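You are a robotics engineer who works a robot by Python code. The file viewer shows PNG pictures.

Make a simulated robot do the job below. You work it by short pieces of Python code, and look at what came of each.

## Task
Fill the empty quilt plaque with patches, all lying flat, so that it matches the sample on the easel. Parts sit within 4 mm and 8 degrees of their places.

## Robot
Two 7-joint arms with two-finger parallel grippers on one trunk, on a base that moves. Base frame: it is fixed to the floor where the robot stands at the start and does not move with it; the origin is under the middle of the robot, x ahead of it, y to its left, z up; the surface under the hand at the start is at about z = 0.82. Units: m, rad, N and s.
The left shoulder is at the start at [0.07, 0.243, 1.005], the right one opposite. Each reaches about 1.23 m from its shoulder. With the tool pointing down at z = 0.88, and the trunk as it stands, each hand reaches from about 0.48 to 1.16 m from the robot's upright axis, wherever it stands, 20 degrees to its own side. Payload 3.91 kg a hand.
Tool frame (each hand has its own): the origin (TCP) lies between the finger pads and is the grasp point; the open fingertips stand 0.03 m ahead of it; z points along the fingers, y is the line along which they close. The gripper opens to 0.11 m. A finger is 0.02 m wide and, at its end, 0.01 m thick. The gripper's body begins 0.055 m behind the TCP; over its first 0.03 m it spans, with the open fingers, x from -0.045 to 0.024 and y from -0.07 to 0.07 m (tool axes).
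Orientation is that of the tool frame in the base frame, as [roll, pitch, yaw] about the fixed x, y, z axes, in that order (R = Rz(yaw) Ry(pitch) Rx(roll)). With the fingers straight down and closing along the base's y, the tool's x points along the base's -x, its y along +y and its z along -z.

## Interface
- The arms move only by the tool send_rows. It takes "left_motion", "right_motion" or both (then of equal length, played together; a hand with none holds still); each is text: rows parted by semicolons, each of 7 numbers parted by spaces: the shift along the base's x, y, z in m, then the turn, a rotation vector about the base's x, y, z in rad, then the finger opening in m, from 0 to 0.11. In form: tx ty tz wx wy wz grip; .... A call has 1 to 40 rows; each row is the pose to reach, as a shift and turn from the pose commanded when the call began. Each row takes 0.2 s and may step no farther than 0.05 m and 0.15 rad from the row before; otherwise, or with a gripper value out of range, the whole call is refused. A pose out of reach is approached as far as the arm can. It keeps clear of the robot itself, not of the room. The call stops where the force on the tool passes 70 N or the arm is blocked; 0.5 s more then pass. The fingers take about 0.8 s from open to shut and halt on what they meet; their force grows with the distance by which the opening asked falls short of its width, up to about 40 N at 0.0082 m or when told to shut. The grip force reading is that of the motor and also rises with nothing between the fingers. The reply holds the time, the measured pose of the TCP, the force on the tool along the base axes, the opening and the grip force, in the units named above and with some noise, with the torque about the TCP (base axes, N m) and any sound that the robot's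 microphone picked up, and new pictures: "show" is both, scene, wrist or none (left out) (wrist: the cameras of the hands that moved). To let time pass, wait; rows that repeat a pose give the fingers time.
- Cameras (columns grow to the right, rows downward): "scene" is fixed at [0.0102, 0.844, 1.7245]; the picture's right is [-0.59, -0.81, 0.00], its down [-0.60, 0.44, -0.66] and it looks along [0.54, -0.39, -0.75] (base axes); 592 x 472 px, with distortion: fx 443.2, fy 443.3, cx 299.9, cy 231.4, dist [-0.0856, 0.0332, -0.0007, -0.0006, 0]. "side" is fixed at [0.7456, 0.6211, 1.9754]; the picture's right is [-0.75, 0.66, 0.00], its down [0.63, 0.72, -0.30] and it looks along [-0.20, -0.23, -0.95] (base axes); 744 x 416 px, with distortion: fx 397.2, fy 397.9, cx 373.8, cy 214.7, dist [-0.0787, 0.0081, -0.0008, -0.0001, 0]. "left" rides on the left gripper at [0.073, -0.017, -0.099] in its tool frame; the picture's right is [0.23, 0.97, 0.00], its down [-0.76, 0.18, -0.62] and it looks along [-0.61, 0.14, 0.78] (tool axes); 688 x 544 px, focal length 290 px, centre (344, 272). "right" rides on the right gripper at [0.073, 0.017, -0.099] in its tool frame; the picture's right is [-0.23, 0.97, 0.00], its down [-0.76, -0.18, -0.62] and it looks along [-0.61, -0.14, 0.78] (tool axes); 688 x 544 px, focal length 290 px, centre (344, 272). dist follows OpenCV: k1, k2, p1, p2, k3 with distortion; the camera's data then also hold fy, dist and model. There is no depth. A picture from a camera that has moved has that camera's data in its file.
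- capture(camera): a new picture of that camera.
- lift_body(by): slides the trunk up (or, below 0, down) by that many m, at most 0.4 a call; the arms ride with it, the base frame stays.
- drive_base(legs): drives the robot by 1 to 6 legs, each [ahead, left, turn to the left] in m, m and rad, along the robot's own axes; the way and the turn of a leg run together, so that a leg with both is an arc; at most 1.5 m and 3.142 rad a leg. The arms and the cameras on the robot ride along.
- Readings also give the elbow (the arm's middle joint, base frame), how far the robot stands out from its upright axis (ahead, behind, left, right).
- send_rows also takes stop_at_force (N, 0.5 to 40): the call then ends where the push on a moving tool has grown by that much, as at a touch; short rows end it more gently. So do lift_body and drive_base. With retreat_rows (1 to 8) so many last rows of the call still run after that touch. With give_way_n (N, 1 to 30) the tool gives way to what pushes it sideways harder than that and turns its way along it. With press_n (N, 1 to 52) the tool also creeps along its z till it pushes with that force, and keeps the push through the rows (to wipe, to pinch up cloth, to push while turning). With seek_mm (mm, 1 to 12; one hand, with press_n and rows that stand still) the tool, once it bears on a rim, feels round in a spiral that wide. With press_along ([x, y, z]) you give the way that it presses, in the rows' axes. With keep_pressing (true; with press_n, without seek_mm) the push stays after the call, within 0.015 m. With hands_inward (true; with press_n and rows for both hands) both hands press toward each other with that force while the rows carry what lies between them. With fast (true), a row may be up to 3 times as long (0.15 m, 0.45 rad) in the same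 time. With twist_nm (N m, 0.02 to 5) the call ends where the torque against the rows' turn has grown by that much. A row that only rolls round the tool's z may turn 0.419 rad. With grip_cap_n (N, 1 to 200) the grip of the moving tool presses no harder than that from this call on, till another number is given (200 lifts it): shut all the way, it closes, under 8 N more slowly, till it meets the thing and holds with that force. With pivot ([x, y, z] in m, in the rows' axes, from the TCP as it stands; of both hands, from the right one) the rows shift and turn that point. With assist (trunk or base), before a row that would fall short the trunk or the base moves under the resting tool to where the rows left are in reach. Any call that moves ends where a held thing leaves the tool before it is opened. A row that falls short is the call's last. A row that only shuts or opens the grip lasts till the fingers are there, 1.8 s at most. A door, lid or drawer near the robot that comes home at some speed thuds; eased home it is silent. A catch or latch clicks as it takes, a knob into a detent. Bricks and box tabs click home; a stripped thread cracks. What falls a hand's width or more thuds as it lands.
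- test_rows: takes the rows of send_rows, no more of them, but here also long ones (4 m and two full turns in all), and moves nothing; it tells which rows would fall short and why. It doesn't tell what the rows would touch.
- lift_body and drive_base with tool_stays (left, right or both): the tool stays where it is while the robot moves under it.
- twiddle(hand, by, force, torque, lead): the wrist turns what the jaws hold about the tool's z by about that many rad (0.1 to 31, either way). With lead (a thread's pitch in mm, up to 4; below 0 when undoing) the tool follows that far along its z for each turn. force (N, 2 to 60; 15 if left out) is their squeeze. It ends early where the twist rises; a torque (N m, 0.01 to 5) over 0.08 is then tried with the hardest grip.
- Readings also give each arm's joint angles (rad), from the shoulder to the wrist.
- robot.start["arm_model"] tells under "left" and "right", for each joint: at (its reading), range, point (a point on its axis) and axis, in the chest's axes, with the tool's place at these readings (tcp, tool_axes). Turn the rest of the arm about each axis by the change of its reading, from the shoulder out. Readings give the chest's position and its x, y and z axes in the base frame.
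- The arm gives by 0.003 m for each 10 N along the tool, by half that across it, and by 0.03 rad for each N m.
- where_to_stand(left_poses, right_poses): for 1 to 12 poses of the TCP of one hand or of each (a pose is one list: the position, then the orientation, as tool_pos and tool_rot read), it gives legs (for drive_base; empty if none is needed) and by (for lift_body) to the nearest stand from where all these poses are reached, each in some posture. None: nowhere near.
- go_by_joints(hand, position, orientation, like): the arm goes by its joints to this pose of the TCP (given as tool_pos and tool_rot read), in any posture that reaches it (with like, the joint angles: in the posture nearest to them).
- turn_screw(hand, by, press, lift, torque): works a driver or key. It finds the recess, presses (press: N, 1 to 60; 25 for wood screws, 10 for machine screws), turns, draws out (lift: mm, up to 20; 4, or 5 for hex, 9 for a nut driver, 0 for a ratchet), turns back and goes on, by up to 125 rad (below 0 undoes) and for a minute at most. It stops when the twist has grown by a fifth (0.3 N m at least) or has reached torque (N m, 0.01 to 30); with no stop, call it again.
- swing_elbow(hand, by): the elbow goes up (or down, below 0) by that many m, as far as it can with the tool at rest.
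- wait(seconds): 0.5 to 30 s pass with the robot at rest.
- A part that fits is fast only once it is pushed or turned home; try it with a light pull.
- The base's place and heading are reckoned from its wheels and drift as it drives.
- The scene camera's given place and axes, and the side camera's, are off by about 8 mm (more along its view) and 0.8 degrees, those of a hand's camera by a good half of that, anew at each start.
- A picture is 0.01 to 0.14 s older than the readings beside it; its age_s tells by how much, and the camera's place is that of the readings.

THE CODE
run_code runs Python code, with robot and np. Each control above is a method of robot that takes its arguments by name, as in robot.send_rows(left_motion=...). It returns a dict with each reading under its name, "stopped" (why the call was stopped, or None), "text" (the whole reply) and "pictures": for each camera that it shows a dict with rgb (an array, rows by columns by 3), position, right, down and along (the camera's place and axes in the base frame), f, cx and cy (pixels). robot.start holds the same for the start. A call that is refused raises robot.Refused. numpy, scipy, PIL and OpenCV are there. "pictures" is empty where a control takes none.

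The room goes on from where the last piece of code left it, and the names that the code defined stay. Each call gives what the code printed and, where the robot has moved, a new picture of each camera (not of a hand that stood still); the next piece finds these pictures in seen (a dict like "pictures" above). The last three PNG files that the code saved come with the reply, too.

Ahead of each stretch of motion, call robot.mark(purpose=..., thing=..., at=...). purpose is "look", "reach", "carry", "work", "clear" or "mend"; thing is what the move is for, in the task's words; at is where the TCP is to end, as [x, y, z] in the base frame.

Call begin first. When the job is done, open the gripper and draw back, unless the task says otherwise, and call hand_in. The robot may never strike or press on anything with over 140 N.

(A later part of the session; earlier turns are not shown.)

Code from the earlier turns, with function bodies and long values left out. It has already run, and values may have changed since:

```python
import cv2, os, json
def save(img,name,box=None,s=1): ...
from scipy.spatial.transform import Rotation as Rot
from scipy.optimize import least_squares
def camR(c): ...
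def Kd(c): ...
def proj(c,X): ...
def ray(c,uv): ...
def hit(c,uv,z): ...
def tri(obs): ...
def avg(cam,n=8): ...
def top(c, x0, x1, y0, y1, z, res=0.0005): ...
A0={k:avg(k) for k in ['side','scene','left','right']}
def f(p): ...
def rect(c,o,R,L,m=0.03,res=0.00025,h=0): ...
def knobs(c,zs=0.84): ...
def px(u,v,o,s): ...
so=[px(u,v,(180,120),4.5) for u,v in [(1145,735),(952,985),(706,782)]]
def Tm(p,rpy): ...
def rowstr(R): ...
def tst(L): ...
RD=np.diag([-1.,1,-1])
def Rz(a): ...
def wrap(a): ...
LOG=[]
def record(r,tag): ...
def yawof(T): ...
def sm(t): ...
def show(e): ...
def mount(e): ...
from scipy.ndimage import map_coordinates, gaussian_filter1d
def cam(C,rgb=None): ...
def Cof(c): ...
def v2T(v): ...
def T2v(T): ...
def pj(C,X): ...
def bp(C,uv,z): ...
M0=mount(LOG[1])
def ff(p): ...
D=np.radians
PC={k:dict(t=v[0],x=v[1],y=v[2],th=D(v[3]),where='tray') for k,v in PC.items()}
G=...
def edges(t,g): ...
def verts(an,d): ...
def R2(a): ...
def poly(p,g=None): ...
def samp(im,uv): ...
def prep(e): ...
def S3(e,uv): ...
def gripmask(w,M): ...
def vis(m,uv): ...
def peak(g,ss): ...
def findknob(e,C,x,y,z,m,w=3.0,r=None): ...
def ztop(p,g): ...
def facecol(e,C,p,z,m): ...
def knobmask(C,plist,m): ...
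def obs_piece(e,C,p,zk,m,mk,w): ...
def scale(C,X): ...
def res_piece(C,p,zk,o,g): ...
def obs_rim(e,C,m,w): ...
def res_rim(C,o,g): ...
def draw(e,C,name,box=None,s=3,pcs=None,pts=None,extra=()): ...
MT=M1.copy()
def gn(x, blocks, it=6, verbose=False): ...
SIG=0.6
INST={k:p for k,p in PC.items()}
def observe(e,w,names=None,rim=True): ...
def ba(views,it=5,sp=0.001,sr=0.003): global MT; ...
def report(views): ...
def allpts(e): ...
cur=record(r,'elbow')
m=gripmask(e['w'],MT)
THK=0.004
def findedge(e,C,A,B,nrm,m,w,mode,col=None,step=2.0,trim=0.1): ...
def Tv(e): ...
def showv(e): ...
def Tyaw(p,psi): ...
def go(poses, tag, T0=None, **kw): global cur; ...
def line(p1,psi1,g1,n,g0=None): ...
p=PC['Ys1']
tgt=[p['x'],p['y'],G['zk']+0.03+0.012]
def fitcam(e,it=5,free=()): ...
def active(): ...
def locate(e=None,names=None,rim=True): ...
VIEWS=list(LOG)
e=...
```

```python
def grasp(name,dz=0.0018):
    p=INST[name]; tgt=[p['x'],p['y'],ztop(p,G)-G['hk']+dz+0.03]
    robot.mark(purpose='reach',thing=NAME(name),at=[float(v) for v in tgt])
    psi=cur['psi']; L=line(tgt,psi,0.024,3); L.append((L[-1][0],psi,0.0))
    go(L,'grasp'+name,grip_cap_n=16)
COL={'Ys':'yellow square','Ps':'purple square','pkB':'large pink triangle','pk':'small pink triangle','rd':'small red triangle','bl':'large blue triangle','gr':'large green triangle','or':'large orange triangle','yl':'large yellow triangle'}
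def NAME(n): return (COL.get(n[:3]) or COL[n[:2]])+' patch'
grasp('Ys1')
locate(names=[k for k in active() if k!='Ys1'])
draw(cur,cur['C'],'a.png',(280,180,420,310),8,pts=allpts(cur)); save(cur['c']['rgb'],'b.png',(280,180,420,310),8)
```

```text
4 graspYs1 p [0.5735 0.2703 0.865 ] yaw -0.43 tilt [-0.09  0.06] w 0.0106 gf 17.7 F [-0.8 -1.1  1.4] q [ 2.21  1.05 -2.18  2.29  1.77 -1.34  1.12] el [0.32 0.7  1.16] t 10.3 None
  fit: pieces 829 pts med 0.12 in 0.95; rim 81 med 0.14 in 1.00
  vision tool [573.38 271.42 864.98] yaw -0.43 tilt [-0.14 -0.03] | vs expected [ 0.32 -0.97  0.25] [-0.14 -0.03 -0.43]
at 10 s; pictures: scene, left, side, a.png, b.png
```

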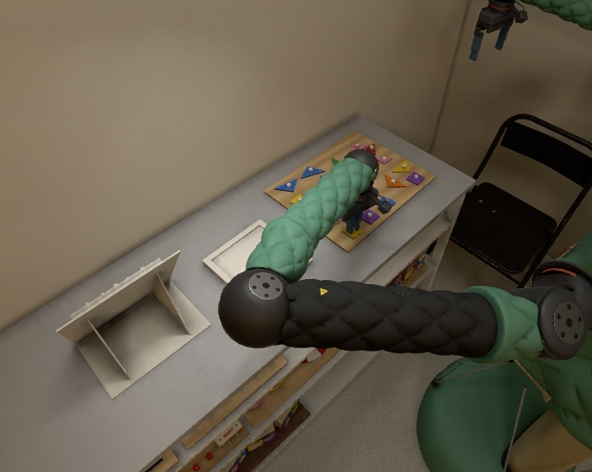

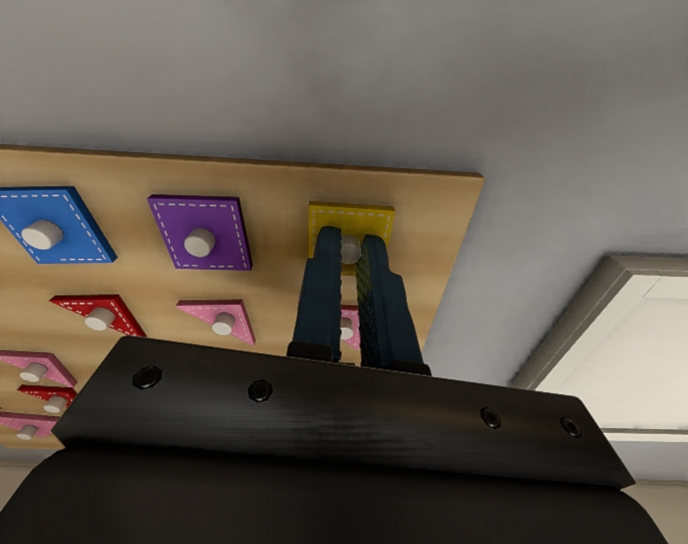

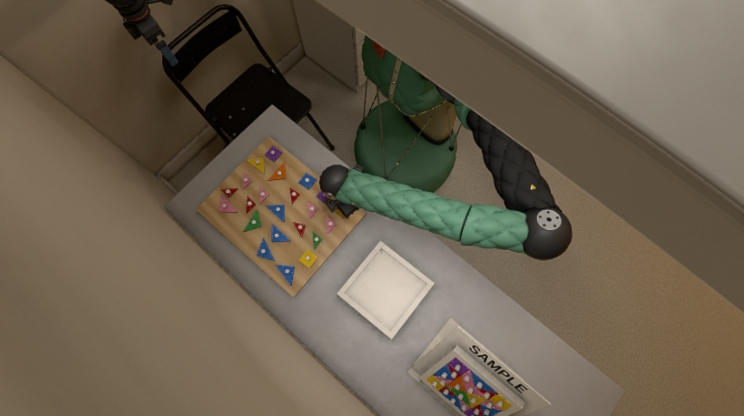

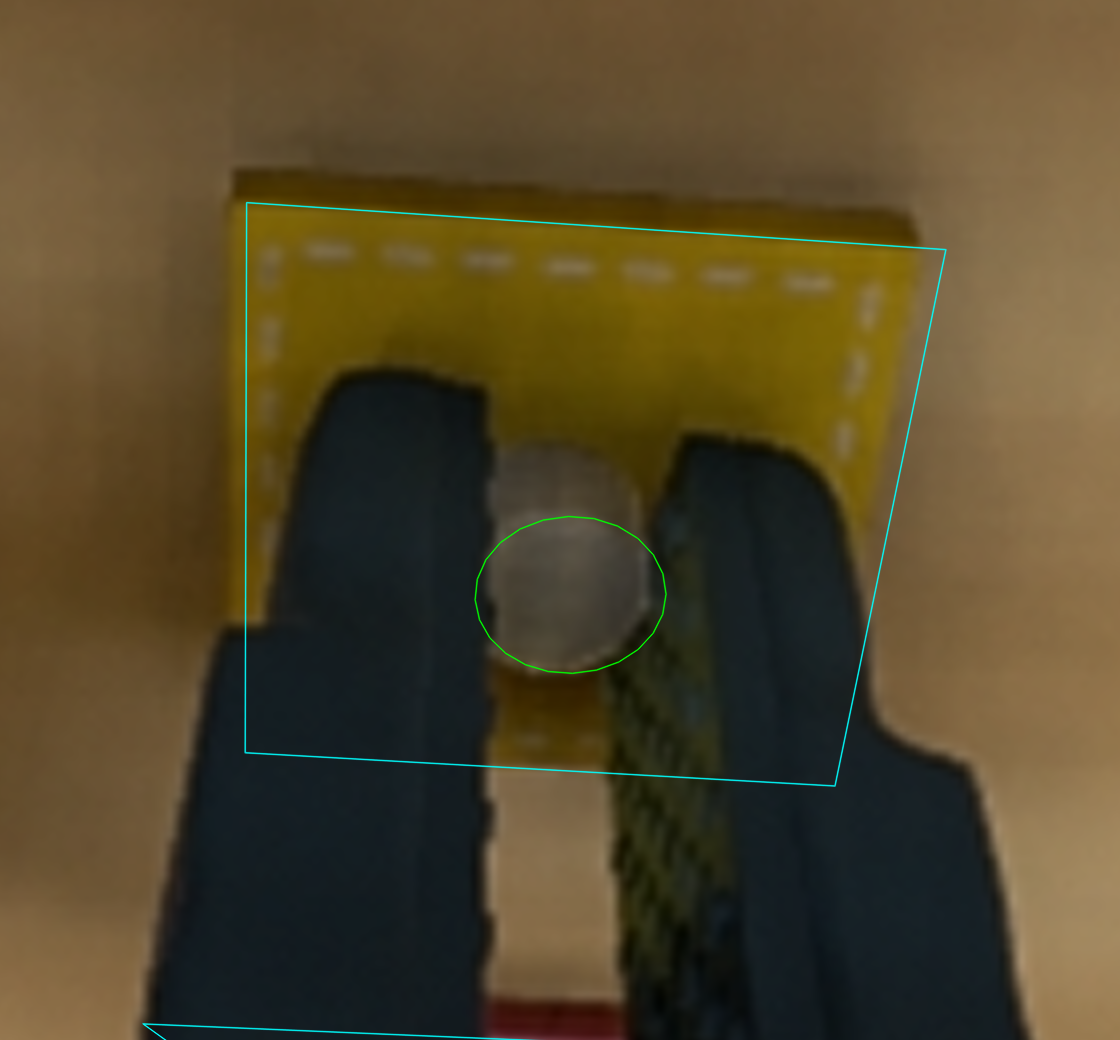

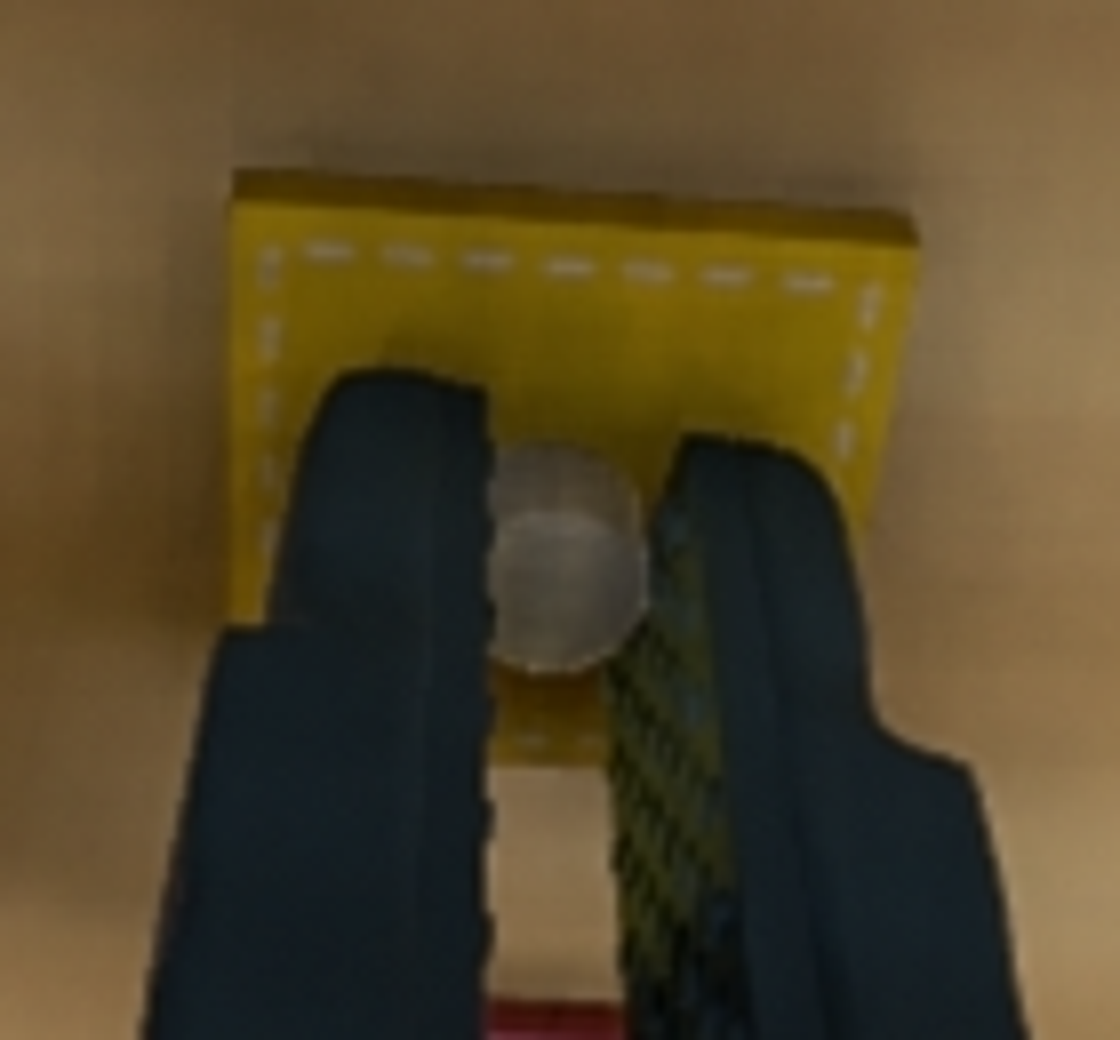

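```python
def closedmask():
    m=np.zeros((544,688),np.uint8)
    cv2.fillPoly(m,[np.array([(0,470),(48,432),(120,332),(578,390),(640,484),(688,520),(688,544),(0,544)],np.int32)],1)
    a=[px(u,v,(280,180),8) for u,v in [(487,390),(400,366),(340,378),(300,450),(265,628),(222,632),(140,1040)]]+[(293,340),(286,342),(286,365),(342,365),(341,310),(342,255)]
    b=[px(u,v,(280,180),8) for u,v in [(605,680),(650,540),(682,435),(790,445),(835,490),(870,660),(880,720),(968,768),(1030,1040)]]+[(423,360),(432,363),(432,385),(361,375),(358,310)]
    for q in(a,b): cv2.fillPoly(m,[np.round(q).astype(np.int32)],1)
    m=cv2.dilate(m,np.ones((5,5),np.uint8)); m[:4]=1;m[-4:]=1;m[:,:4]=1;m[:,-4:]=1
    return m
CM=closedmask(); _gm=gripmask
def gripmask(w,M): return CM.copy() if w<0.0135 else _gm(w,M)
def pieceT(p,zk): 
    T=np.eye(4); T[:3,:3]=Rz(p['th']); T[:3,3]=[p['x'],p['y'],zk]; return T
def fithand(e,t,Cv,sz=0.0003,st=0.004,ws=(5,3,2,2),Cp=None):
    # Cv: camera pose in the patch's frame (origin: knob top)
    p=dict(t=t,x=0,y=0,th=0); Cp=Cv.copy() if Cp is None else Cp
    for w in ws:
        mk=knobmask(Cv,[(p,0.0)],CM); o=obs_piece(e,Cv,p,0.0,CM,mk,w); o.pop('k',None)
        Cb=Cv.copy()
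        def pri(v):
            d=T2v(v2T(v)@Cb@np.linalg.inv(Cp)); return d/[.001,.001,sz,st,st,.05]
        x,cov=gn(np.zeros(6),[(range(6),pri,None),(range(6),lambda v:res_piece(v2T(v)@Cb,p,0.0,o,G)/SIG,0.8 if w<3 else 2.0)],6)
        Cv=v2T(x)@Cb
    rs=res_piece(Cv,p,0.0,o,G); e['hobs']=o
    H=MT@np.linalg.inv(Cv); Hd=RD@H[:3,:3]
    print('  in hand: pos',(H[:3,3]*1e3).round(2),'turn %.2f'%np.degrees(np.arctan2(Hd[1,0],Hd[0,0])),'tilt',np.degrees(Hd[:2,2]).round(2),{k:len(v) for k,v in o.items()},'med %.2f in %.2f'%(np.median(np.abs(rs)),np.mean(np.abs(rs)<.6)),'sd',(np.sqrt(np.diag(cov))*1e3).round(2))
    return Cv
def heldmask(e,m):
    t,Cv=e['held']; V=poly(dict(t=t,x=0,y=0,th=0)); B=np.array([[*v,z] for v in V for z in(-G['hk'],-G['hk']-THK)])
    k=np.zeros_like(m); cv2.fillConvexPoly(k,cv2.convexHull(pj(Cv,B).round().astype(np.int32)),1)
    return m|cv2.dilate(k,np.ones((5,5),np.uint8))
def drawhand(e,name,box=(250,170,450,330),s=6):
    t,Cv=e['held']; P=e['C']@np.linalg.inv(Cv)
    q=dict(t=t,x=P[0,3],y=P[1,3],th=np.arctan2(P[1,0],P[0,0]))
    pts=[v for v in e['hobs'].values()]; a=allpts(e)
    draw(e,e['C'],name,box,s,pcs=[(INST[k],ztop(INST[k],G)) for k in e['names']],pts=np.concatenate(pts+([a] if a is not None else [])),extra=[(q,P[2,3])])
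HELD={}
def took(name):
    p=INST[name]; T=Tv(cur); q=dict(p)
    d=np.array([p['x'],p['y'],0])-T[:3,3]; yv=T[:3,1]; d=d-yv*(d@yv-HY); q['x'],q['y']=T[0,3]+d[0],T[1,3]+d[1]
    Cv=np.linalg.inv(pieceT(q,ztop(p,G)))@cur['C']
    Cv=fithand(cur,p['t'],Cv); cur['held']=(p['t'],Cv); p['live']=False
    HELD.update(name=name,t=p['t'],Cv=Cv,Cv0=Cv.copy())
HY=0.0
took('Ys1'); drawhand(cur,'a.png')
print('free fit'); fithand(cur,'S',HELD['Cv'],0.005,0.1)
# calibrate the fixed cameras on the known knobs and plaque, then find the easel corner
def calib(c,XY):
    X=np.array([a for a,b in XY]); U=np.array([b for a,b in XY]); C0=Cof(c)
    def mk(v):
        C=C0@v2T(v); d=dict(c); d.update(position=C[:3,3],right=C[:3,0],down=C[:3,1],along=C[:3,2]); return d
    s=least_squares(lambda v:np.r_[(proj(mk(v),X)-U).ravel()/0.5,v[:3]/0.01,v[3:]/0.015],np.zeros(6)); print(np.abs(s.fun[:-6]).mean()*.5,s.x.round(4)); return mk(s.x)
def K3(k): return [PC[k]['x'],PC[k]['y'],G['zk']]
def PW(a,b,z=None): return [*(R2(G['pth'])@[a,b]+[G['px'],G['py']]),G['zr'] if z is None else z]
Lo=G['Lo']
cside=calib(A0['side'],[(K3('Bs'),(307,179.5)),(K3('Ps1'),(324.5,194)),(K3('pk2'),(311.3,208.1)),(K3('pk1'),(329.9,223.3)),(K3('bl4'),(277.9,208.9)),(K3('gs'),(316.1,238.9)),(K3('bl3'),(276,235)),(K3('bl2'),(262.9,250.9)),(K3('bl1'),(287,271)),(PW(-Lo,Lo),so[0]),(PW(Lo,Lo),so[1]),(PW(Lo,-Lo),so[2])])
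cscene=calib(A0['scene'],[(K3('Bs'),(385.7,200.4)),(K3('Ps1'),(369.3,213.9)),(K3('pk2'),(352.7,203.1)),(K3('pk1'),(335.2,217)),(K3('bl4'),(352.7,178.9)),(K3('bl1'),(288.1,184.4)),(PW(Lo,Lo),px(487,422,(40,120),3)),(PW(-Lo,-Lo),px(818,418,(40,120),3))])
print(tri([(cscene,(179.7,250.3)),(cside,(458,325.6))]))
for k in ['Ps2','yl']: print(k,proj(cside,K3(k)))
print(hit(cside,[px(417,146,(180,120),4.5),px(350,189,(180,120),4.5)],G['zk']))
```

```text
in hand: pos [2.000e-01 2.000e-02 2.359e+01] turn 9.42 tilt [-0.09 -0.18] {0: 6, 1: 17, 2: 40, 3: 26} med 0.13 in 0.99 sd [0.11 0.07 0.21 3.9  3.34 4.23]
free fit
  in hand: pos [-1.0e-02 -2.0e-02  2.4e+01] turn 9.55 tilt [-0.52 -0.65] {0: 6, 1: 17, 2: 40, 3: 26} med 0.09 in 0.99 sd [ 0.16  0.18  0.31 17.91  6.3   7.1 ]
0.14801648187700778 [-0.0013 -0.001  -0.0073 -0.0004 -0.0042 -0.0041]
0.10798178582964724 [-0.0011 -0.0024 -0.0059 -0.0056 -0.0098 -0.0045]
(array([0.58746551, 0.72283218, 1.06059309]), [array([-0.,  0.]), array([-0., -0.])])
Ps2 [272.65530178 151.04904728]
yl [257.75520832 159.30571123]
[[ 0.62302186 -0.02292473  0.84148093]
 [ 0.6787635  -0.02739637  0.84148093]]
at 10 s; pictures: a.png
```

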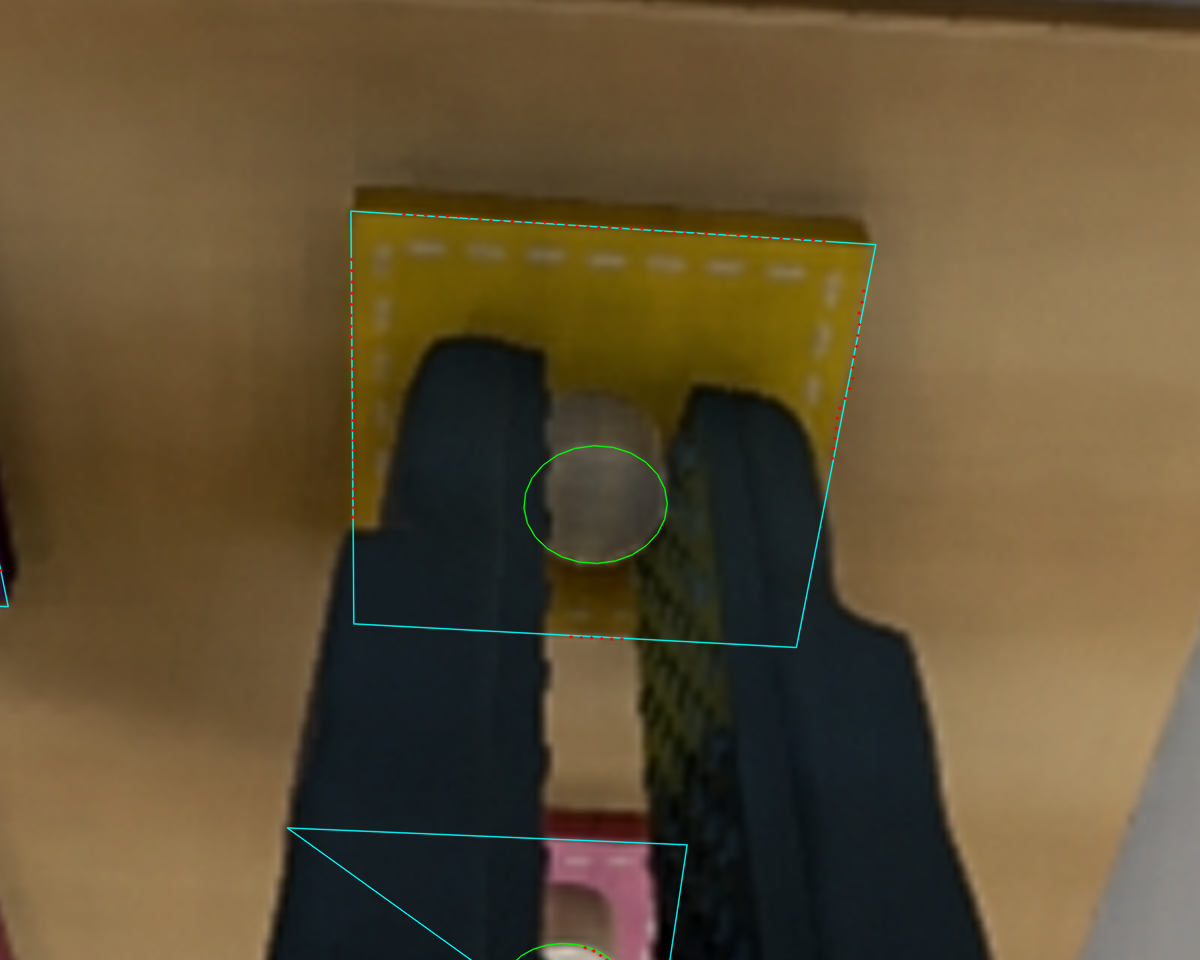

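```python
PC['Ps2'].update(x=.623,y=-.023); PC['yl'].update(x=.6788,y=-.0274,th=D(194))
def arc(p1,psi1,g0,g1,zc,gend=None):
    T=Tv(cur); p0=T[:3,3]; y0=cur['psi']+wrap(yawof(T)-cur['psi']); p1=np.array(p1)
    for n in range(7,41):
        L=[]
        for i in range(1,n+1):
            u=np.clip((i-1.2)/(n-2.5),0,1)
            # smooth start and stop with an even middle
            a=0.28; v=1/(1-a); s=0.5*v*u*u/a if u<a else (1-0.5*v*(1-u)**2/a if u>1-a else v*(u-a/2))
            z=p0[2]+(zc-p0[2])*sm(i/3.0)+(p1[2]-zc)*sm((i-(n-3.2))/3.2)
            L.append((np.r_[p0[:2]+(p1[:2]-p0[:2])*s,z],y0+(psi1-y0)*s,g0+(g1-g0)*s))
        Pp=np.array([p0]+[l_[0] for l_ in L]); Y=np.array([y0]+[l_[1] for l_ in L])
        if np.linalg.norm(np.diff(Pp,axis=0),axis=1).max()<0.046 and np.abs(np.diff(Y)).max()<0.14: return L
def piecepose(e=None):
    e=e or cur; P=e['C']@np.linalg.inv(e['held'][1])
    return P,np.arctan2(P[1,0],P[0,0])
def inplaque(e=None):
    P,th=piecepose(e); q=R2(-G['pth'])@(P[:2,3]-[G['px'],G['py']])
    return np.array([q[0],q[1],P[2,3]-G['hk']-G['zr'],wrap(th-G['pth'])])
def toolfor(a,b,h,th,turn=None):
    # tool pose that puts the held patch at plaque (a,b), face h over the rim, heading th
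    T=Tv(cur); P,t0=piecepose(); y0=cur['psi']+wrap(yawof(T)-cur['psi'])
    d=wrap(th+G['pth']-t0)
    if turn is not None: d=turn+wrap(d-turn)
    off=(np.linalg.inv(T)@P)[:3,3]
    return np.array(PW(a,b,G['zr']+h+G['hk']))-Rz(y0+d)@RD@off,y0+d
def look():
    cur['held']=(HELD['t'],HELD['Cv']); cur['held']=(HELD['t'],fithand(cur,HELD['t'],HELD['Cv'],ws=(3,2,2),Cp=HELD['Cv0'])); HELD['Cv']=cur['held'][1]
    locate(); q=inplaque(); print('  patch in plaque',(q[:3]*1e3).round(2),'%.2f'%np.degrees(q[3])); return q
def carry(a,b,th,turn=None,h=0.010):
    p,psi=toolfor(a,b,h,th,turn)
    robot.mark(purpose='carry',thing=NAME(HELD['name']),at=[float(v) for v in p-[0,0,h]])
    go(arc(p,psi,0,0,0.912),'over'+HELD['name'])
    return look()
carry(0.0615,-0.0615,0.0)
drawhand(cur,'a.png',(150,0,688,400),3); save(cur['c']['rgb'],'b.png',(260,170,440,320),7)
```

```text
5 overYs1 p [0.7046 0.4859 0.8831] yaw 0.89 tilt [-0.03 -0.17] w 0.0106 gf 17.9 F [ 0.5 -0.2 -1.1] q [ 2.15  1.21 -2.14  1.88  1.74 -1.49  0.62] el [0.27 0.74 1.11] t 13.4 None
  in hand: pos [ 0.21 -0.06 23.92] turn 9.50 tilt [-0.25 -0.26] {0: 6, 1: 17, 2: 40, 3: 26} med 0.24 in 0.96 sd [0.12 0.07 0.22 3.92 3.64 4.48]
  fit: pieces 269 pts med 0.18 in 0.98; rim 131 med 0.17 in 0.98
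  vision tool [705.25 485.93 882.49] yaw 0.95 tilt [-0.17  0.4 ] | vs expected [ 0.33  0.43 -0.55] [-0.17  0.4   0.22]
  patch in plaque [ 61.7  -61.24   9.12] 0.31
at 13 s; pictures: scene, left, side, a.png, b.png
```

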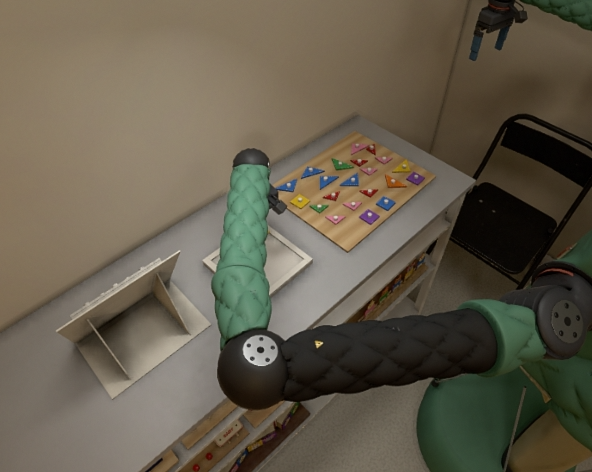

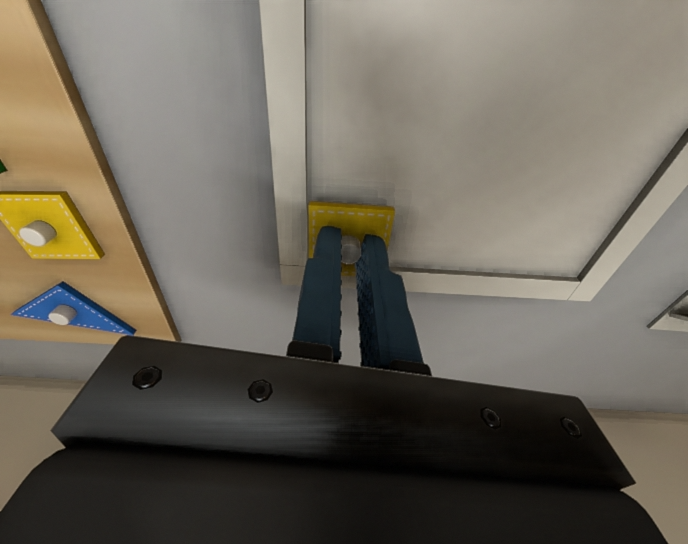

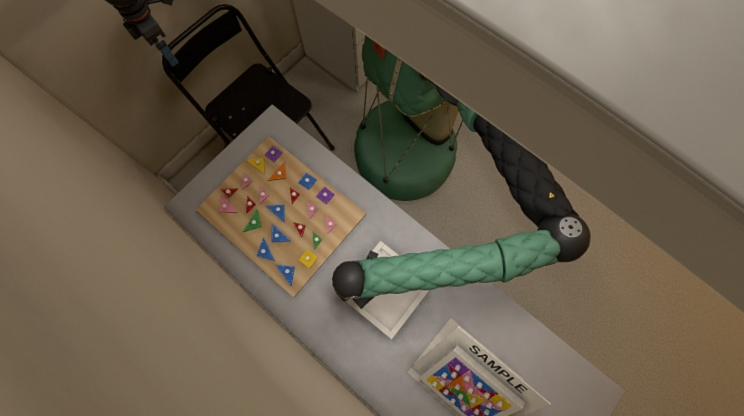

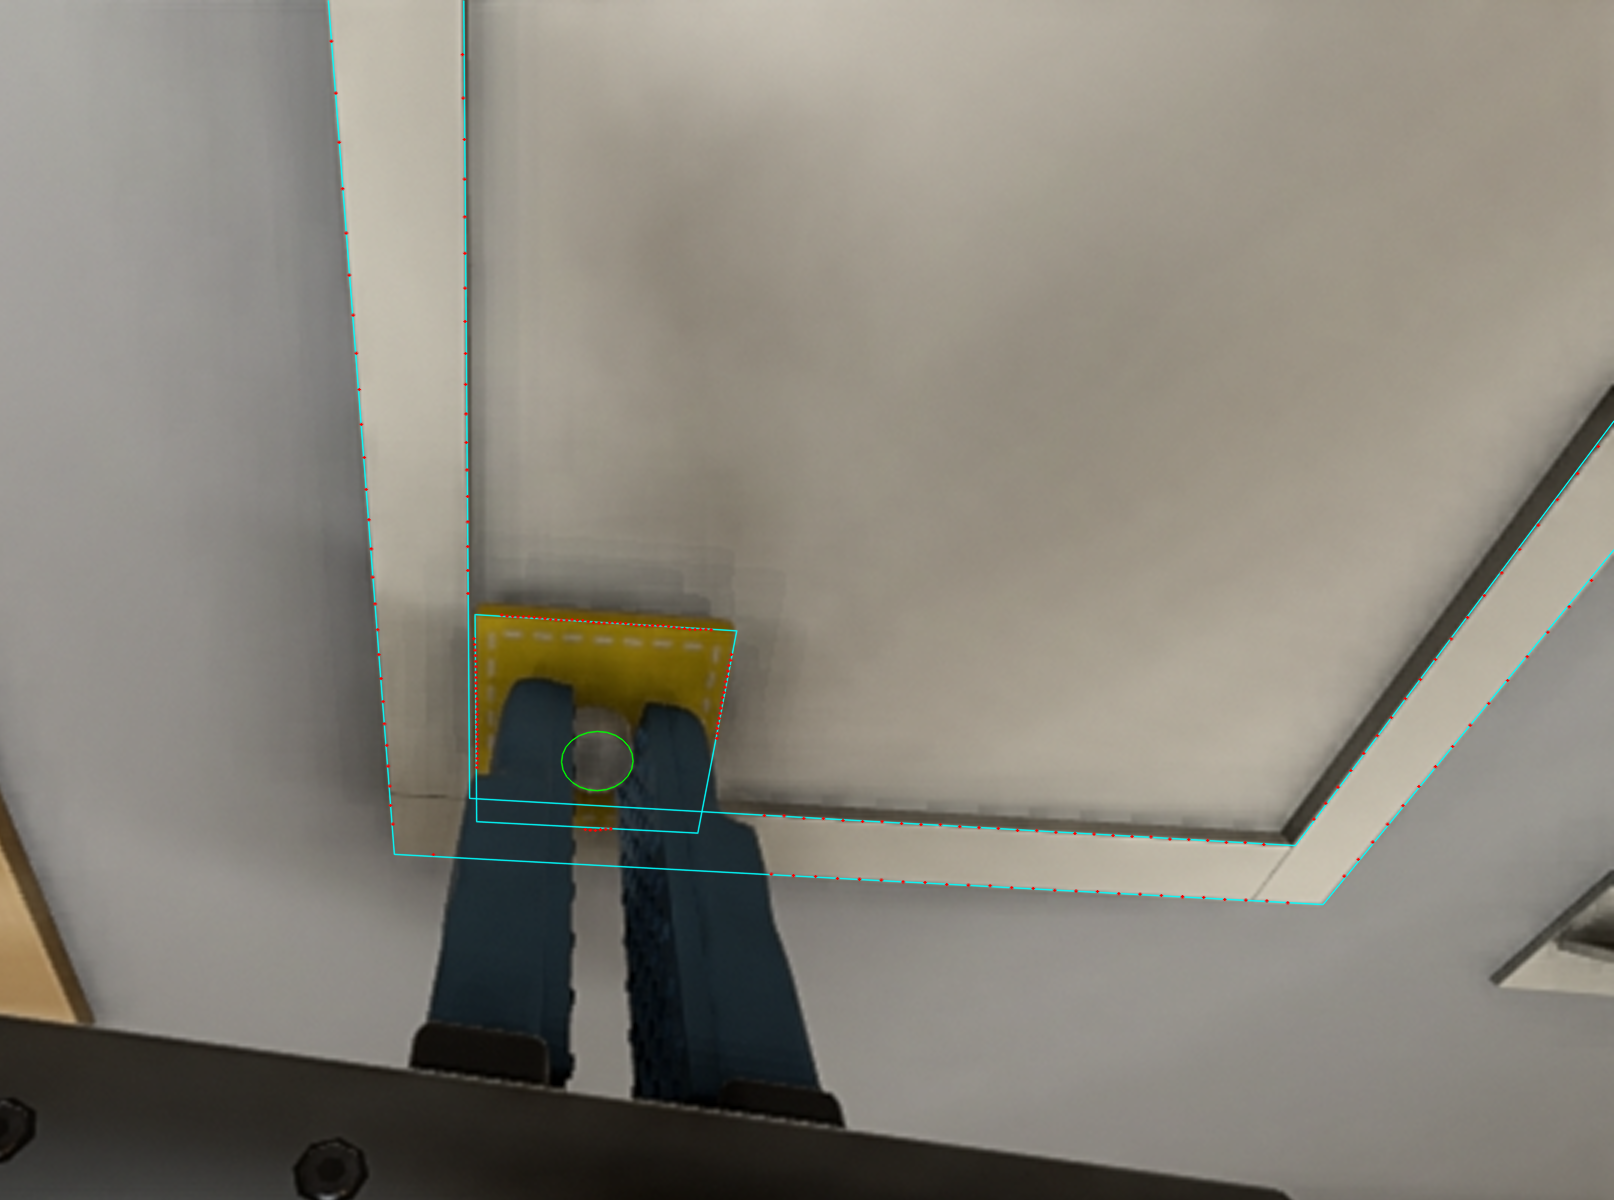

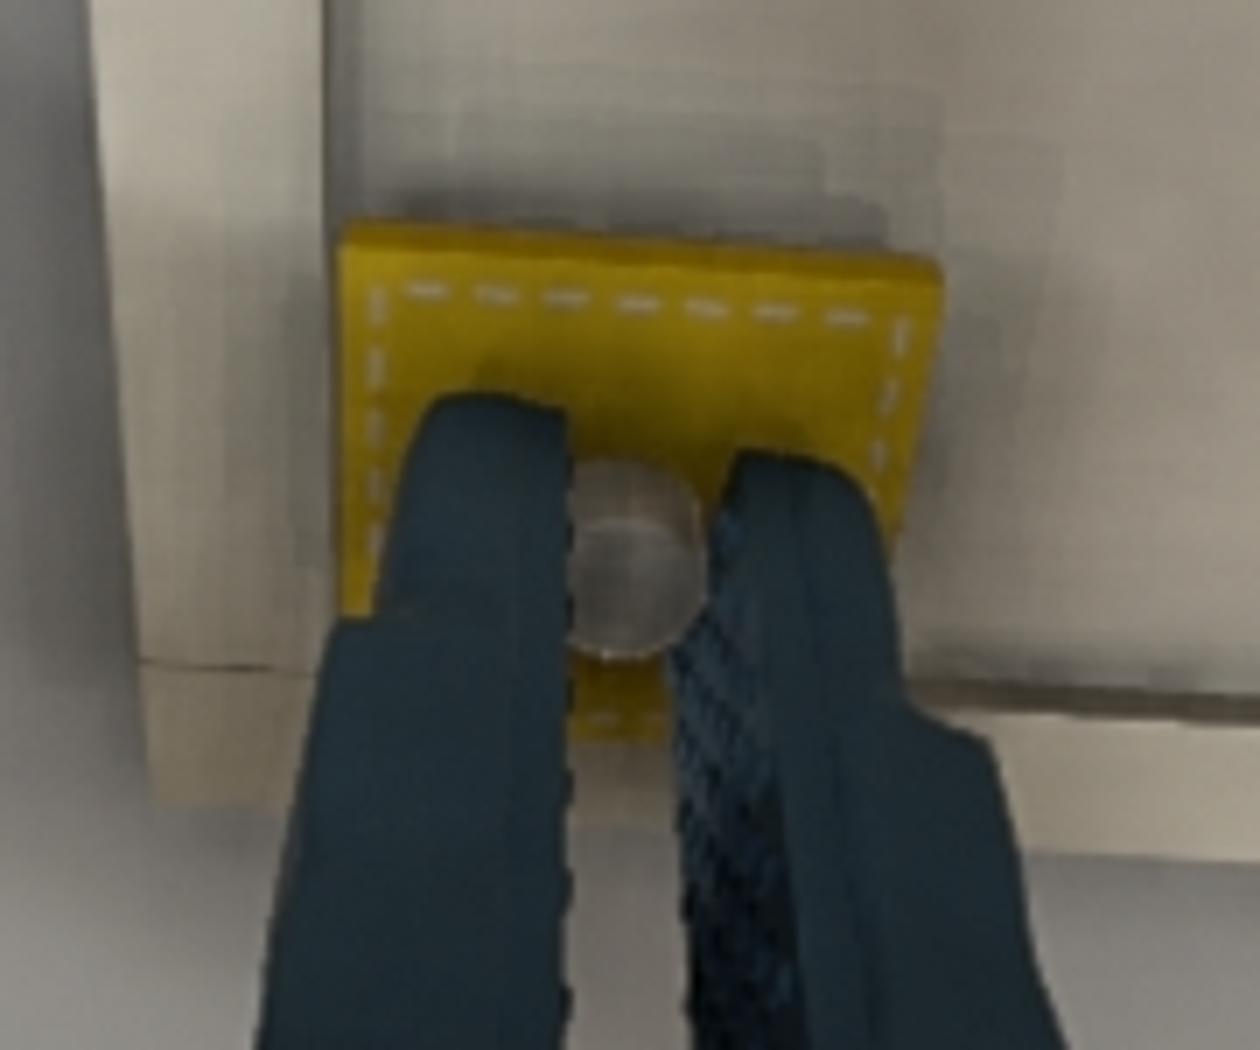

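```python
VIEWS=list(LOG); LOG[4]['names']=[k for k in active()]
for w in (2.5,2):
    for e in VIEWS: observe(e,w)
    sd,fw=ba(VIEWS,4)
report(VIEWS)
e=cur
zs=np.arange(0.002,-0.008,-0.00025)
for nm,f in [('left wall',lambda t,z:PW(t,G['Li'],G['zr']+z)),('far wall',lambda t,z:PW(G['Li'],t+0.02,G['zr']+z))]:
    X=np.array([[f(t,z) for t in np.linspace(0.0,0.05,30)] for z in zs])
    print(nm,S3(e,pj(e['C'],X)).mean((1,2)).round(0).astype(int).tolist())
print((zs*1e3).round(2).tolist())
e=LOG[4]; p=PC['Ps1']; V=poly(p)
X=np.array([[[*(V[2]+t*(V[3]-V[2])),G['zk']-G['hk']+z] for t in np.linspace(.2,.8,30)] for z in zs]); I=S3(e,pj(e['C'],X)).mean(1)
print('patch side',I.round(0).astype(int)[:,0].tolist(),I.round(0).astype(int)[:,2].tolist())
```

```text
mount [ 0.0794 -0.022  -0.0944] [ 0.0037  0.0049 -0.0023]
{'S': 0.02073, 'sh': 0.012, 'sl': 0.01209, 'Bh': 0.01721, 'Bl': 0.01726, 'r': 0.0059, 'hk': 0.00854, 'zk': 0.84135, 'zr': 0.84071, 'Li': 0.08418, 'Lo': 0.09968, 'px': 0.63309, 'py': 0.5356, 'pth': 0.17782, 'zf': 0.832}
start 1071 0.07 295 0.08 vs tool [-0.8  0.7 -0.5] [-2.3  0.8 -0.6] vs cam [ 0.6 -1.6 -0.1] [0.5 0.6 1.3]
app0 1703 0.10 252 0.10 vs tool [-0.1 -0.5  0.6] [ 1.9  0.7 -0.5] vs cam [-0.1 -0.5  0.6] [ 1.9  0.7 -0.5]
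elbow 1706 0.11 252 0.10 vs tool [0.1 0.3 0.1] [ 0.3  0.4 -0. ] vs cam [ 0.8 -1.2 -0.2] [-0.7  2.  -1.2]
hoverYs1 1102 0.11 104 0.09 vs tool [ 0.7  0.5 -1.1] [-0.5 -2.1 -0.1] vs cam [ 0.2  0.1 -0.1] [ 1.1 -1.   0.8]
graspYs1 857 0.11 81 0.12 vs tool [-0.2  1.3 -0.2] [-1.1 -1.6  0.2] vs cam [ 0.1 -1.3  1. ] [ 1.3 -0.1 -0.3]
overYs1 269 0.07 131 0.10 vs tool [-0.2  0.3 -0.7] [-0.9  0.9  1.5] vs cam [ 0.9 -1.9  0.5] [ 2.2  0.9 -0.7]
left wall [161, 161, 162, 163, 165, 166, 161, 144, 118, 89, 69, 60, 60, 61, 61, 61, 60, 59, 59, 59, 58, 56, 52, 51, 56, 73, 95, 113, 120, 121, 120, 121, 123, 126, 129, 131, 134, 136, 138, 140]
far wall [175, 177, 178, 180, 179, 174, 165, 152, 136, 120, 106, 95, 88, 85, 83, 83, 83, 83, 83, 82, 82, 83, 84, 88, 94, 101, 109, 117, 123, 127, 129, 130, 130, 130, 130, 130, 131, 132, 132, 134]
[2.0, 1.75, 1.5, 1.25, 1.0, 0.75, 0.5, 0.25, 0.0, -0.25, -0.5, -0.75, -1.0, -1.25, -1.5, -1.75, -2.0, -2.25, -2.5, -2.75, -3.0, -3.25, -3.5, -3.75, -4.0, -4.25, -4.5, -4.75, -5.0, -5.25, -5.5, -5.75, -6.0, -6.25, -6.5, -6.75, -7.0, -7.25, -7.5, -7.75]
patch side [91, 91, 91, 90, 88, 84, 79, 72, 64, 57, 50, 45, 41, 39, 38, 36, 35, 34, 33, 33, 34, 37, 41, 47, 55, 64, 74, 84, 92, 98, 102, 103, 103, 103, 102, 102, 102, 102, 102, 102] [110, 110, 109, 108, 105, 100, 93, 85, 76, 67, 59, 53, 48, 45, 42, 39, 37, 34, 32, 30, 29, 29, 30, 33, 38, 44, 50, 57, 62, 66, 67, 67, 65, 63, 62, 61, 60, 59, 59, 59]
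at 13 s; pictures: none, as the robot has not moved
```

```python
THK=0.0045; G['zf']=G['zr']
def fithand(e,t,Cv,sz=0.00015,st=0.004,ws=(5,3,2,2),Cp=None):
    p=dict(t=t,x=0,y=0,th=0); Cp=Cv.copy() if Cp is None else Cp
    for w in ws:
        mk=knobmask(Cv,[(p,0.0)],CM); o=obs_piece(e,Cv,p,0.0,CM,mk,w); o.pop('k',None)
        Cb=Cv.copy()
        def pri(v):
            d=T2v(v2T(v[:6])@Cb@np.linalg.inv(Cp)); return np.r_[d/[.001,.001,sz,st,st,.05],v[6]/0.2]
        x,cov=gn(np.zeros(7),[(range(7),pri,None),(range(7),lambda v:(res_piece(v2T(v[:6])@Cb,p,0.0,o,G)-v[6])/SIG,0.8 if w<3 else 2.0)],6)
        Cv=v2T(x[:6])@Cb
    rs=res_piece(Cv,p,0.0,o,G)-x[6]; e['hobs']=o
    H=MT@np.linalg.inv(Cv); Hd=RD@H[:3,:3]
    print('  in hand: pos [%.2f %.2f %.2f]'%tuple(H[:3,3]*1e3),'turn %.2f'%np.degrees(np.arctan2(Hd[1,0],Hd[0,0])),'tilt',np.degrees(Hd[:2,2]).round(2),{k:len(v) for k,v in o.items()},'med %.2f in %.2f bias %.2f'%(np.median(np.abs(rs)),np.mean(np.abs(rs)<.6),x[6]),'sd',(np.sqrt(np.diag(cov))[[0,1,5]]*1e3).round(2))
    return Cv
def nudge(steps,tag,grip=0.0,**kw):
    # steps: list of (a,b,h,th) of the held patch in the plaque's frame
    global cur
    q=inplaque(); T=Tv(cur); y0=cur['psi']+wrap(yawof(T)-cur['psi']); L=[]
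    for a,b,h,th in steps:
        d=np.r_[R2(G['pth'])@[a-q[0],b-q[1]],h-q[2]]
        L.append((T[:3,3]+d,y0+wrap(th-q[3]),grip))
    Rt=T[:3,:3]@(Rz(y0)@RD).T
    go(L,tag,level=0.0,**kw); cur['Tx'][:3,:3]=Rt@cur['Tx'][:3,:3]
    return look()
look()
nudge([(.0617,-.0617,0.005,0),(.0617,-.0617,0.0015,0),(.0617,-.0617,0.0007,0)],'downYs1')
drawhand(cur,'a.png',(260,170,440,320),7)
```

```text
in hand: pos [0.49 -0.16 23.56] turn 9.51 tilt [-0.22 -0.29] {0: 6, 1: 17, 2: 40, 3: 26} med 0.20 in 0.94 bias -0.20 sd [0.11 0.07 4.42]
  fit: pieces 268 pts med 0.07 in 1.00; rim 130 med 0.10 in 0.99
  vision tool [704.45 486.21 882.41] yaw 0.98 tilt [-0.08 -0.12] | vs expected [-0.47  0.71 -0.63] [-0.08 -0.12  0.25]
  patch in plaque [ 61.02 -61.36   9.59] 0.31
6 downYs1 p [0.705  0.4856 0.8737] yaw 0.43 tilt [-0.09 -0.12] w 0.0106 gf 17.9 F [-0.1 -0.6 -0.8] q [ 2.14  1.21 -2.14  1.88  1.74 -1.48  0.61] el [0.27 0.74 1.1 ] t 14.4 None
  in hand: pos [0.23 -0.30 23.54] turn 9.02 tilt [-0.17 -0.18] {0: 5, 1: 17, 2: 40, 3: 26} med 0.09 in 0.98 bias -0.07 sd [0.1  0.07 4.2 ]
  fit: pieces 241 pts med 0.08 in 0.99; rim 124 med 0.11 in 1.00
  vision tool [705.   485.26 873.08] yaw 0.48 tilt [-0.11 -0.06] | vs expected [-0.18 -0.74 -0.44] [-0.03  0.06 -0.2 ]
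  patch in plaque [ 61.6  -62.57   0.29] -0.69
at 14 s; pictures: scene, left, side, a.png
```

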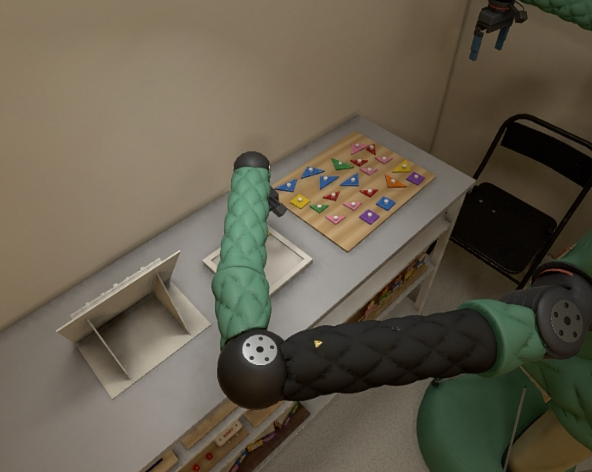

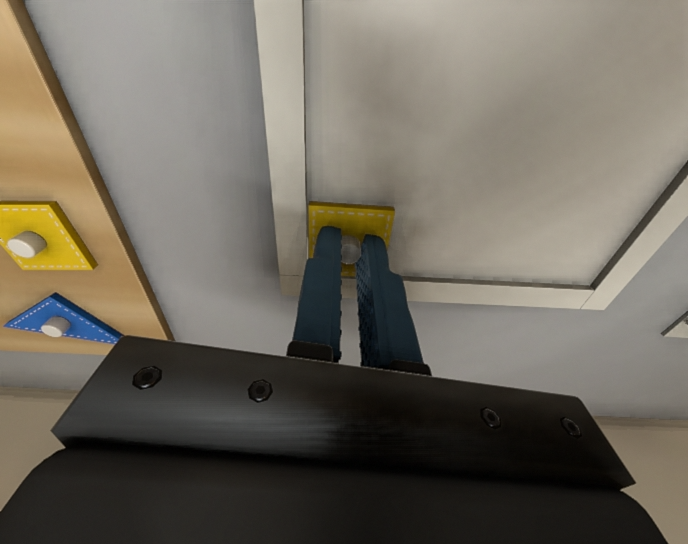

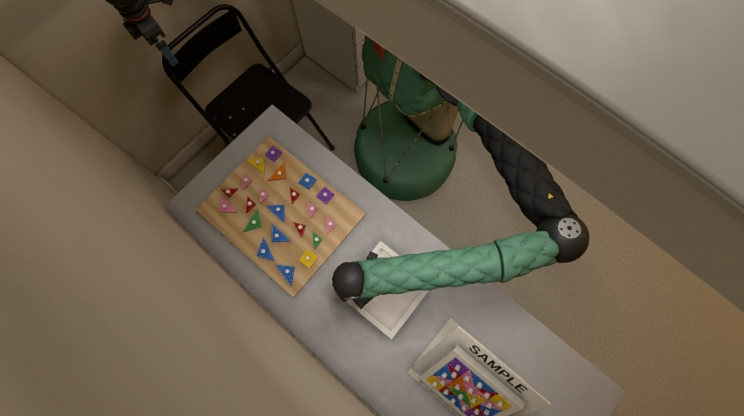

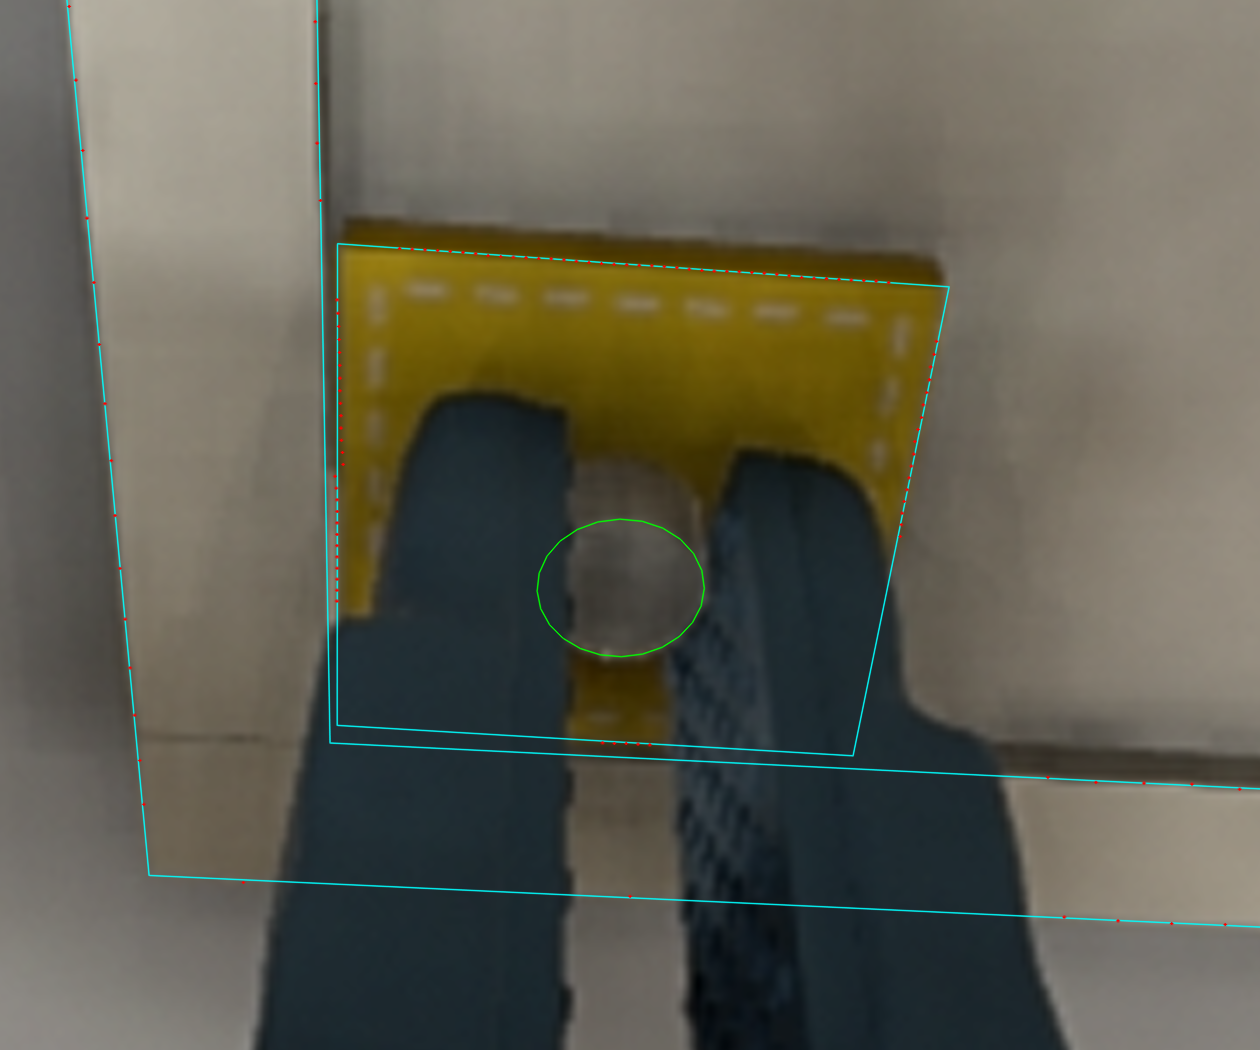

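```python
G['ins']=0.003; G['hs']=0.0001
def findstitch(e,C,A,B,nrm,m,w):
    a,b=pj(C,A),pj(C,B); Lp=np.linalg.norm(b-a)
    if not np.isfinite(Lp) or Lp>600: return np.zeros((0,2))
    k=int(np.clip(Lp/1.2,4,110)); t=np.linspace(0.06,0.94,k)
    X=A+t[:,None]*(B-A); P=pj(C,X); tg=(b-a)/Lp; n=np.array([tg[1],-tg[0]])
    gap=abs((pj(C,X[k//2]+G['ins']*nrm)-P[k//2])@n)
    if gap<3.2: return np.zeros((0,2))
    w=min(w,gap*0.55); ss=np.arange(-w-2.0,w+2.01,0.25)
    I=S3(e,P[:,None]+ss[None,:,None]*n); f=gaussian_filter1d(0.5*I.min(2)+0.5*I.mean(2),1.2,axis=1,mode='nearest')
    rid=f[:,7:-7]-np.maximum(f[:,:-14],f[:,14:]); r2=f[:,7:-7]-0.5*(f[:,:-14]+f[:,14:])
    i=np.argmax(rid,1); amp=rid[np.arange(k),i]
    near=np.abs(np.arange(rid.shape[1])[None]-i[:,None])<=3
    s,bb,ok=peak(np.where(near,r2,r2.min(1,keepdims=True)),ss[7:-7]); Q=P+s[:,None]*n
    ok&=vis(m,Q)&(amp>2.5)
    if ok.sum()<4: return np.zeros((0,2))
    ok&=amp>0.5*np.percentile(amp[ok],80)
    return Q[ok]
_op=obs_piece
def obs_piece(e,C,p,zk,m,mk,w):
    o=_op(e,C,p,zk,m,mk,w)
    if (np.array([p['x'],p['y'],zk])-C[:3,3])@C[:3,2]<0.05 or np.linalg.norm(np.array([p['x'],p['y'],zk])-C[:3,3])>0.27: return o
    an,d=edges(p['t'],G); V=verts(an,d-G['ins'])@R2(p['th']).T+[p['x'],p['y']]; z=zk-G['hk']+G['hs']
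    for i in range(len(V)):
        q=findstitch(e,C,np.r_[V[i],z],np.r_[V[(i+1)%len(V)],z],np.array([np.cos(an[i]+p['th']),np.sin(an[i]+p['th']),0]),mk,w)
        if len(q)>=4: o[10+i]=q
    return o
EW=0.5
def res_piece(C,p,zk,o,g):
    out=[]; an,d=edges(p['t'],g); c=np.array([p['x'],p['y']])
    for k,q in o.items():
        if k=='k': X=bp(C,q,zk); out.append((np.linalg.norm(X[:,:2]-c,axis=1)-g['r'])*scale(C,X))
        else:
            st=k>=10; i=k%10
            X=bp(C,q,zk-g['hk']+(g['hs'] if st else 0)); a=an[i]+p['th']
            out.append(((X[:,:2]-c)@[np.cos(a),np.sin(a)]-d[i]+(g['ins'] if st else 0))*scale(C,X)*(1 if st else EW))
    return np.concatenate(out) if out else np.zeros(0)
for e in LOG[1:6]:
    observe(e,2.5)
    out=[]
    for k,o in e['obs'].items():
        for j,q in o.items():
            if j!='k' and j>=10:
                p=INST[k]; an,d=edges(p['t'],G); X=bp(e['C'],q,G['zk']-G['hk']); a=an[j-10]+p['th']
                v=(d[j-10]-(X[:,:2]-[p['x'],p['y']])@[np.cos(a),np.sin(a)])*1e3
                out.append('%s/%d n%d %.2f±%.2f'%(k,j-10,len(q),np.median(v),1.48*np.median(np.abs(v-np.median(v)))))
    print(e['tag'],out)
c2=robot.capture(camera='left'); print(c2['text'],c2['pictures']['left']['position'],cur['c']['position'],c2['pictures']['left']['age_s'])
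draw(LOG[3],LOG[3]['C'],'a.png',(0,160,400,340),4,pts=allpts(LOG[3]),pcs=[])
```

```text
app0 ['Ys1/0 n13 2.67±0.16', 'Ys1/1 n17 2.87±0.18', 'Ys1/2 n19 2.78±0.14', 'Ys1/3 n17 2.58±0.17', 'Ps1/0 n10 2.64±0.07', 'Ps1/1 n19 2.73±0.20', 'Ps1/2 n20 2.70±0.15', 'Ps1/3 n18 2.64±0.14', 'pk1/2 n11 2.71±0.22', 'pk2/2 n13 2.79±0.26']
elbow ['Ys1/0 n12 2.76±0.18', 'Ys1/1 n14 2.84±0.16', 'Ys1/2 n20 2.79±0.17', 'Ys1/3 n17 2.70±0.14', 'Ps1/0 n9 2.64±0.04', 'Ps1/1 n20 2.79±0.23', 'Ps1/2 n19 2.72±0.17', 'Ps1/3 n20 2.64±0.18', 'pk1/2 n8 2.80±0.30', 'pk2/2 n12 1.91±0.08']
hoverYs1 ['Ys1/0 n15 2.67±0.24', 'Ys1/1 n15 2.81±0.09', 'Ys1/2 n32 2.79±0.13', 'Ys1/3 n9 2.49±0.03', 'Ps1/0 n22 2.66±0.18', 'Ps1/1 n26 2.78±0.08', 'Ps1/2 n33 2.73±0.10', 'Ps1/3 n26 2.62±0.06', 'Bs/0 n17 2.73±0.03', 'Bs/1 n33 2.87±0.03', 'Bs/2 n34 2.82±0.06', 'Bs/3 n35 2.56±0.04', 'pk1/0 n9 2.94±0.20', 'pk1/1 n5 2.50±0.06', 'pk1/2 n11 2.73±0.13', 'pk2/0 n10 2.60±0.33', 'pk2/2 n14 2.86±0.07', 'rd1/0 n24 2.93±0.14', 'rd1/2 n18 2.91±0.08']
graspYs1 ['Ps1/0 n24 2.67±0.12', 'Ps1/1 n30 2.78±0.06', 'Ps1/2 n38 2.74±0.09', 'Ps1/3 n30 2.62±0.04', 'Bs/0 n24 2.66±0.13', 'Bs/1 n36 2.84±0.04', 'Bs/2 n30 2.78±0.07', 'Bs/3 n25 2.54±0.03', 'pk1/0 n7 2.74±0.37', 'pk1/2 n5 2.83±0.18', 'pk2/0 n20 2.85±0.30', 'pk2/2 n16 2.89±0.12', 'rd1/0 n18 2.93±0.15', 'rd1/2 n20 2.93±0.06']
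overYs1 ['Ys2/0 n28 2.76±0.12', 'Ys2/1 n36 2.94±0.06', 'Ys2/2 n28 2.72±0.07', 'Ys2/3 n17 2.58±0.04']
taken [0.6321 0.4701 0.972 ] [0.6321 0.4701 0.972 ] 0.032
at 14 s; pictures: a.png
```

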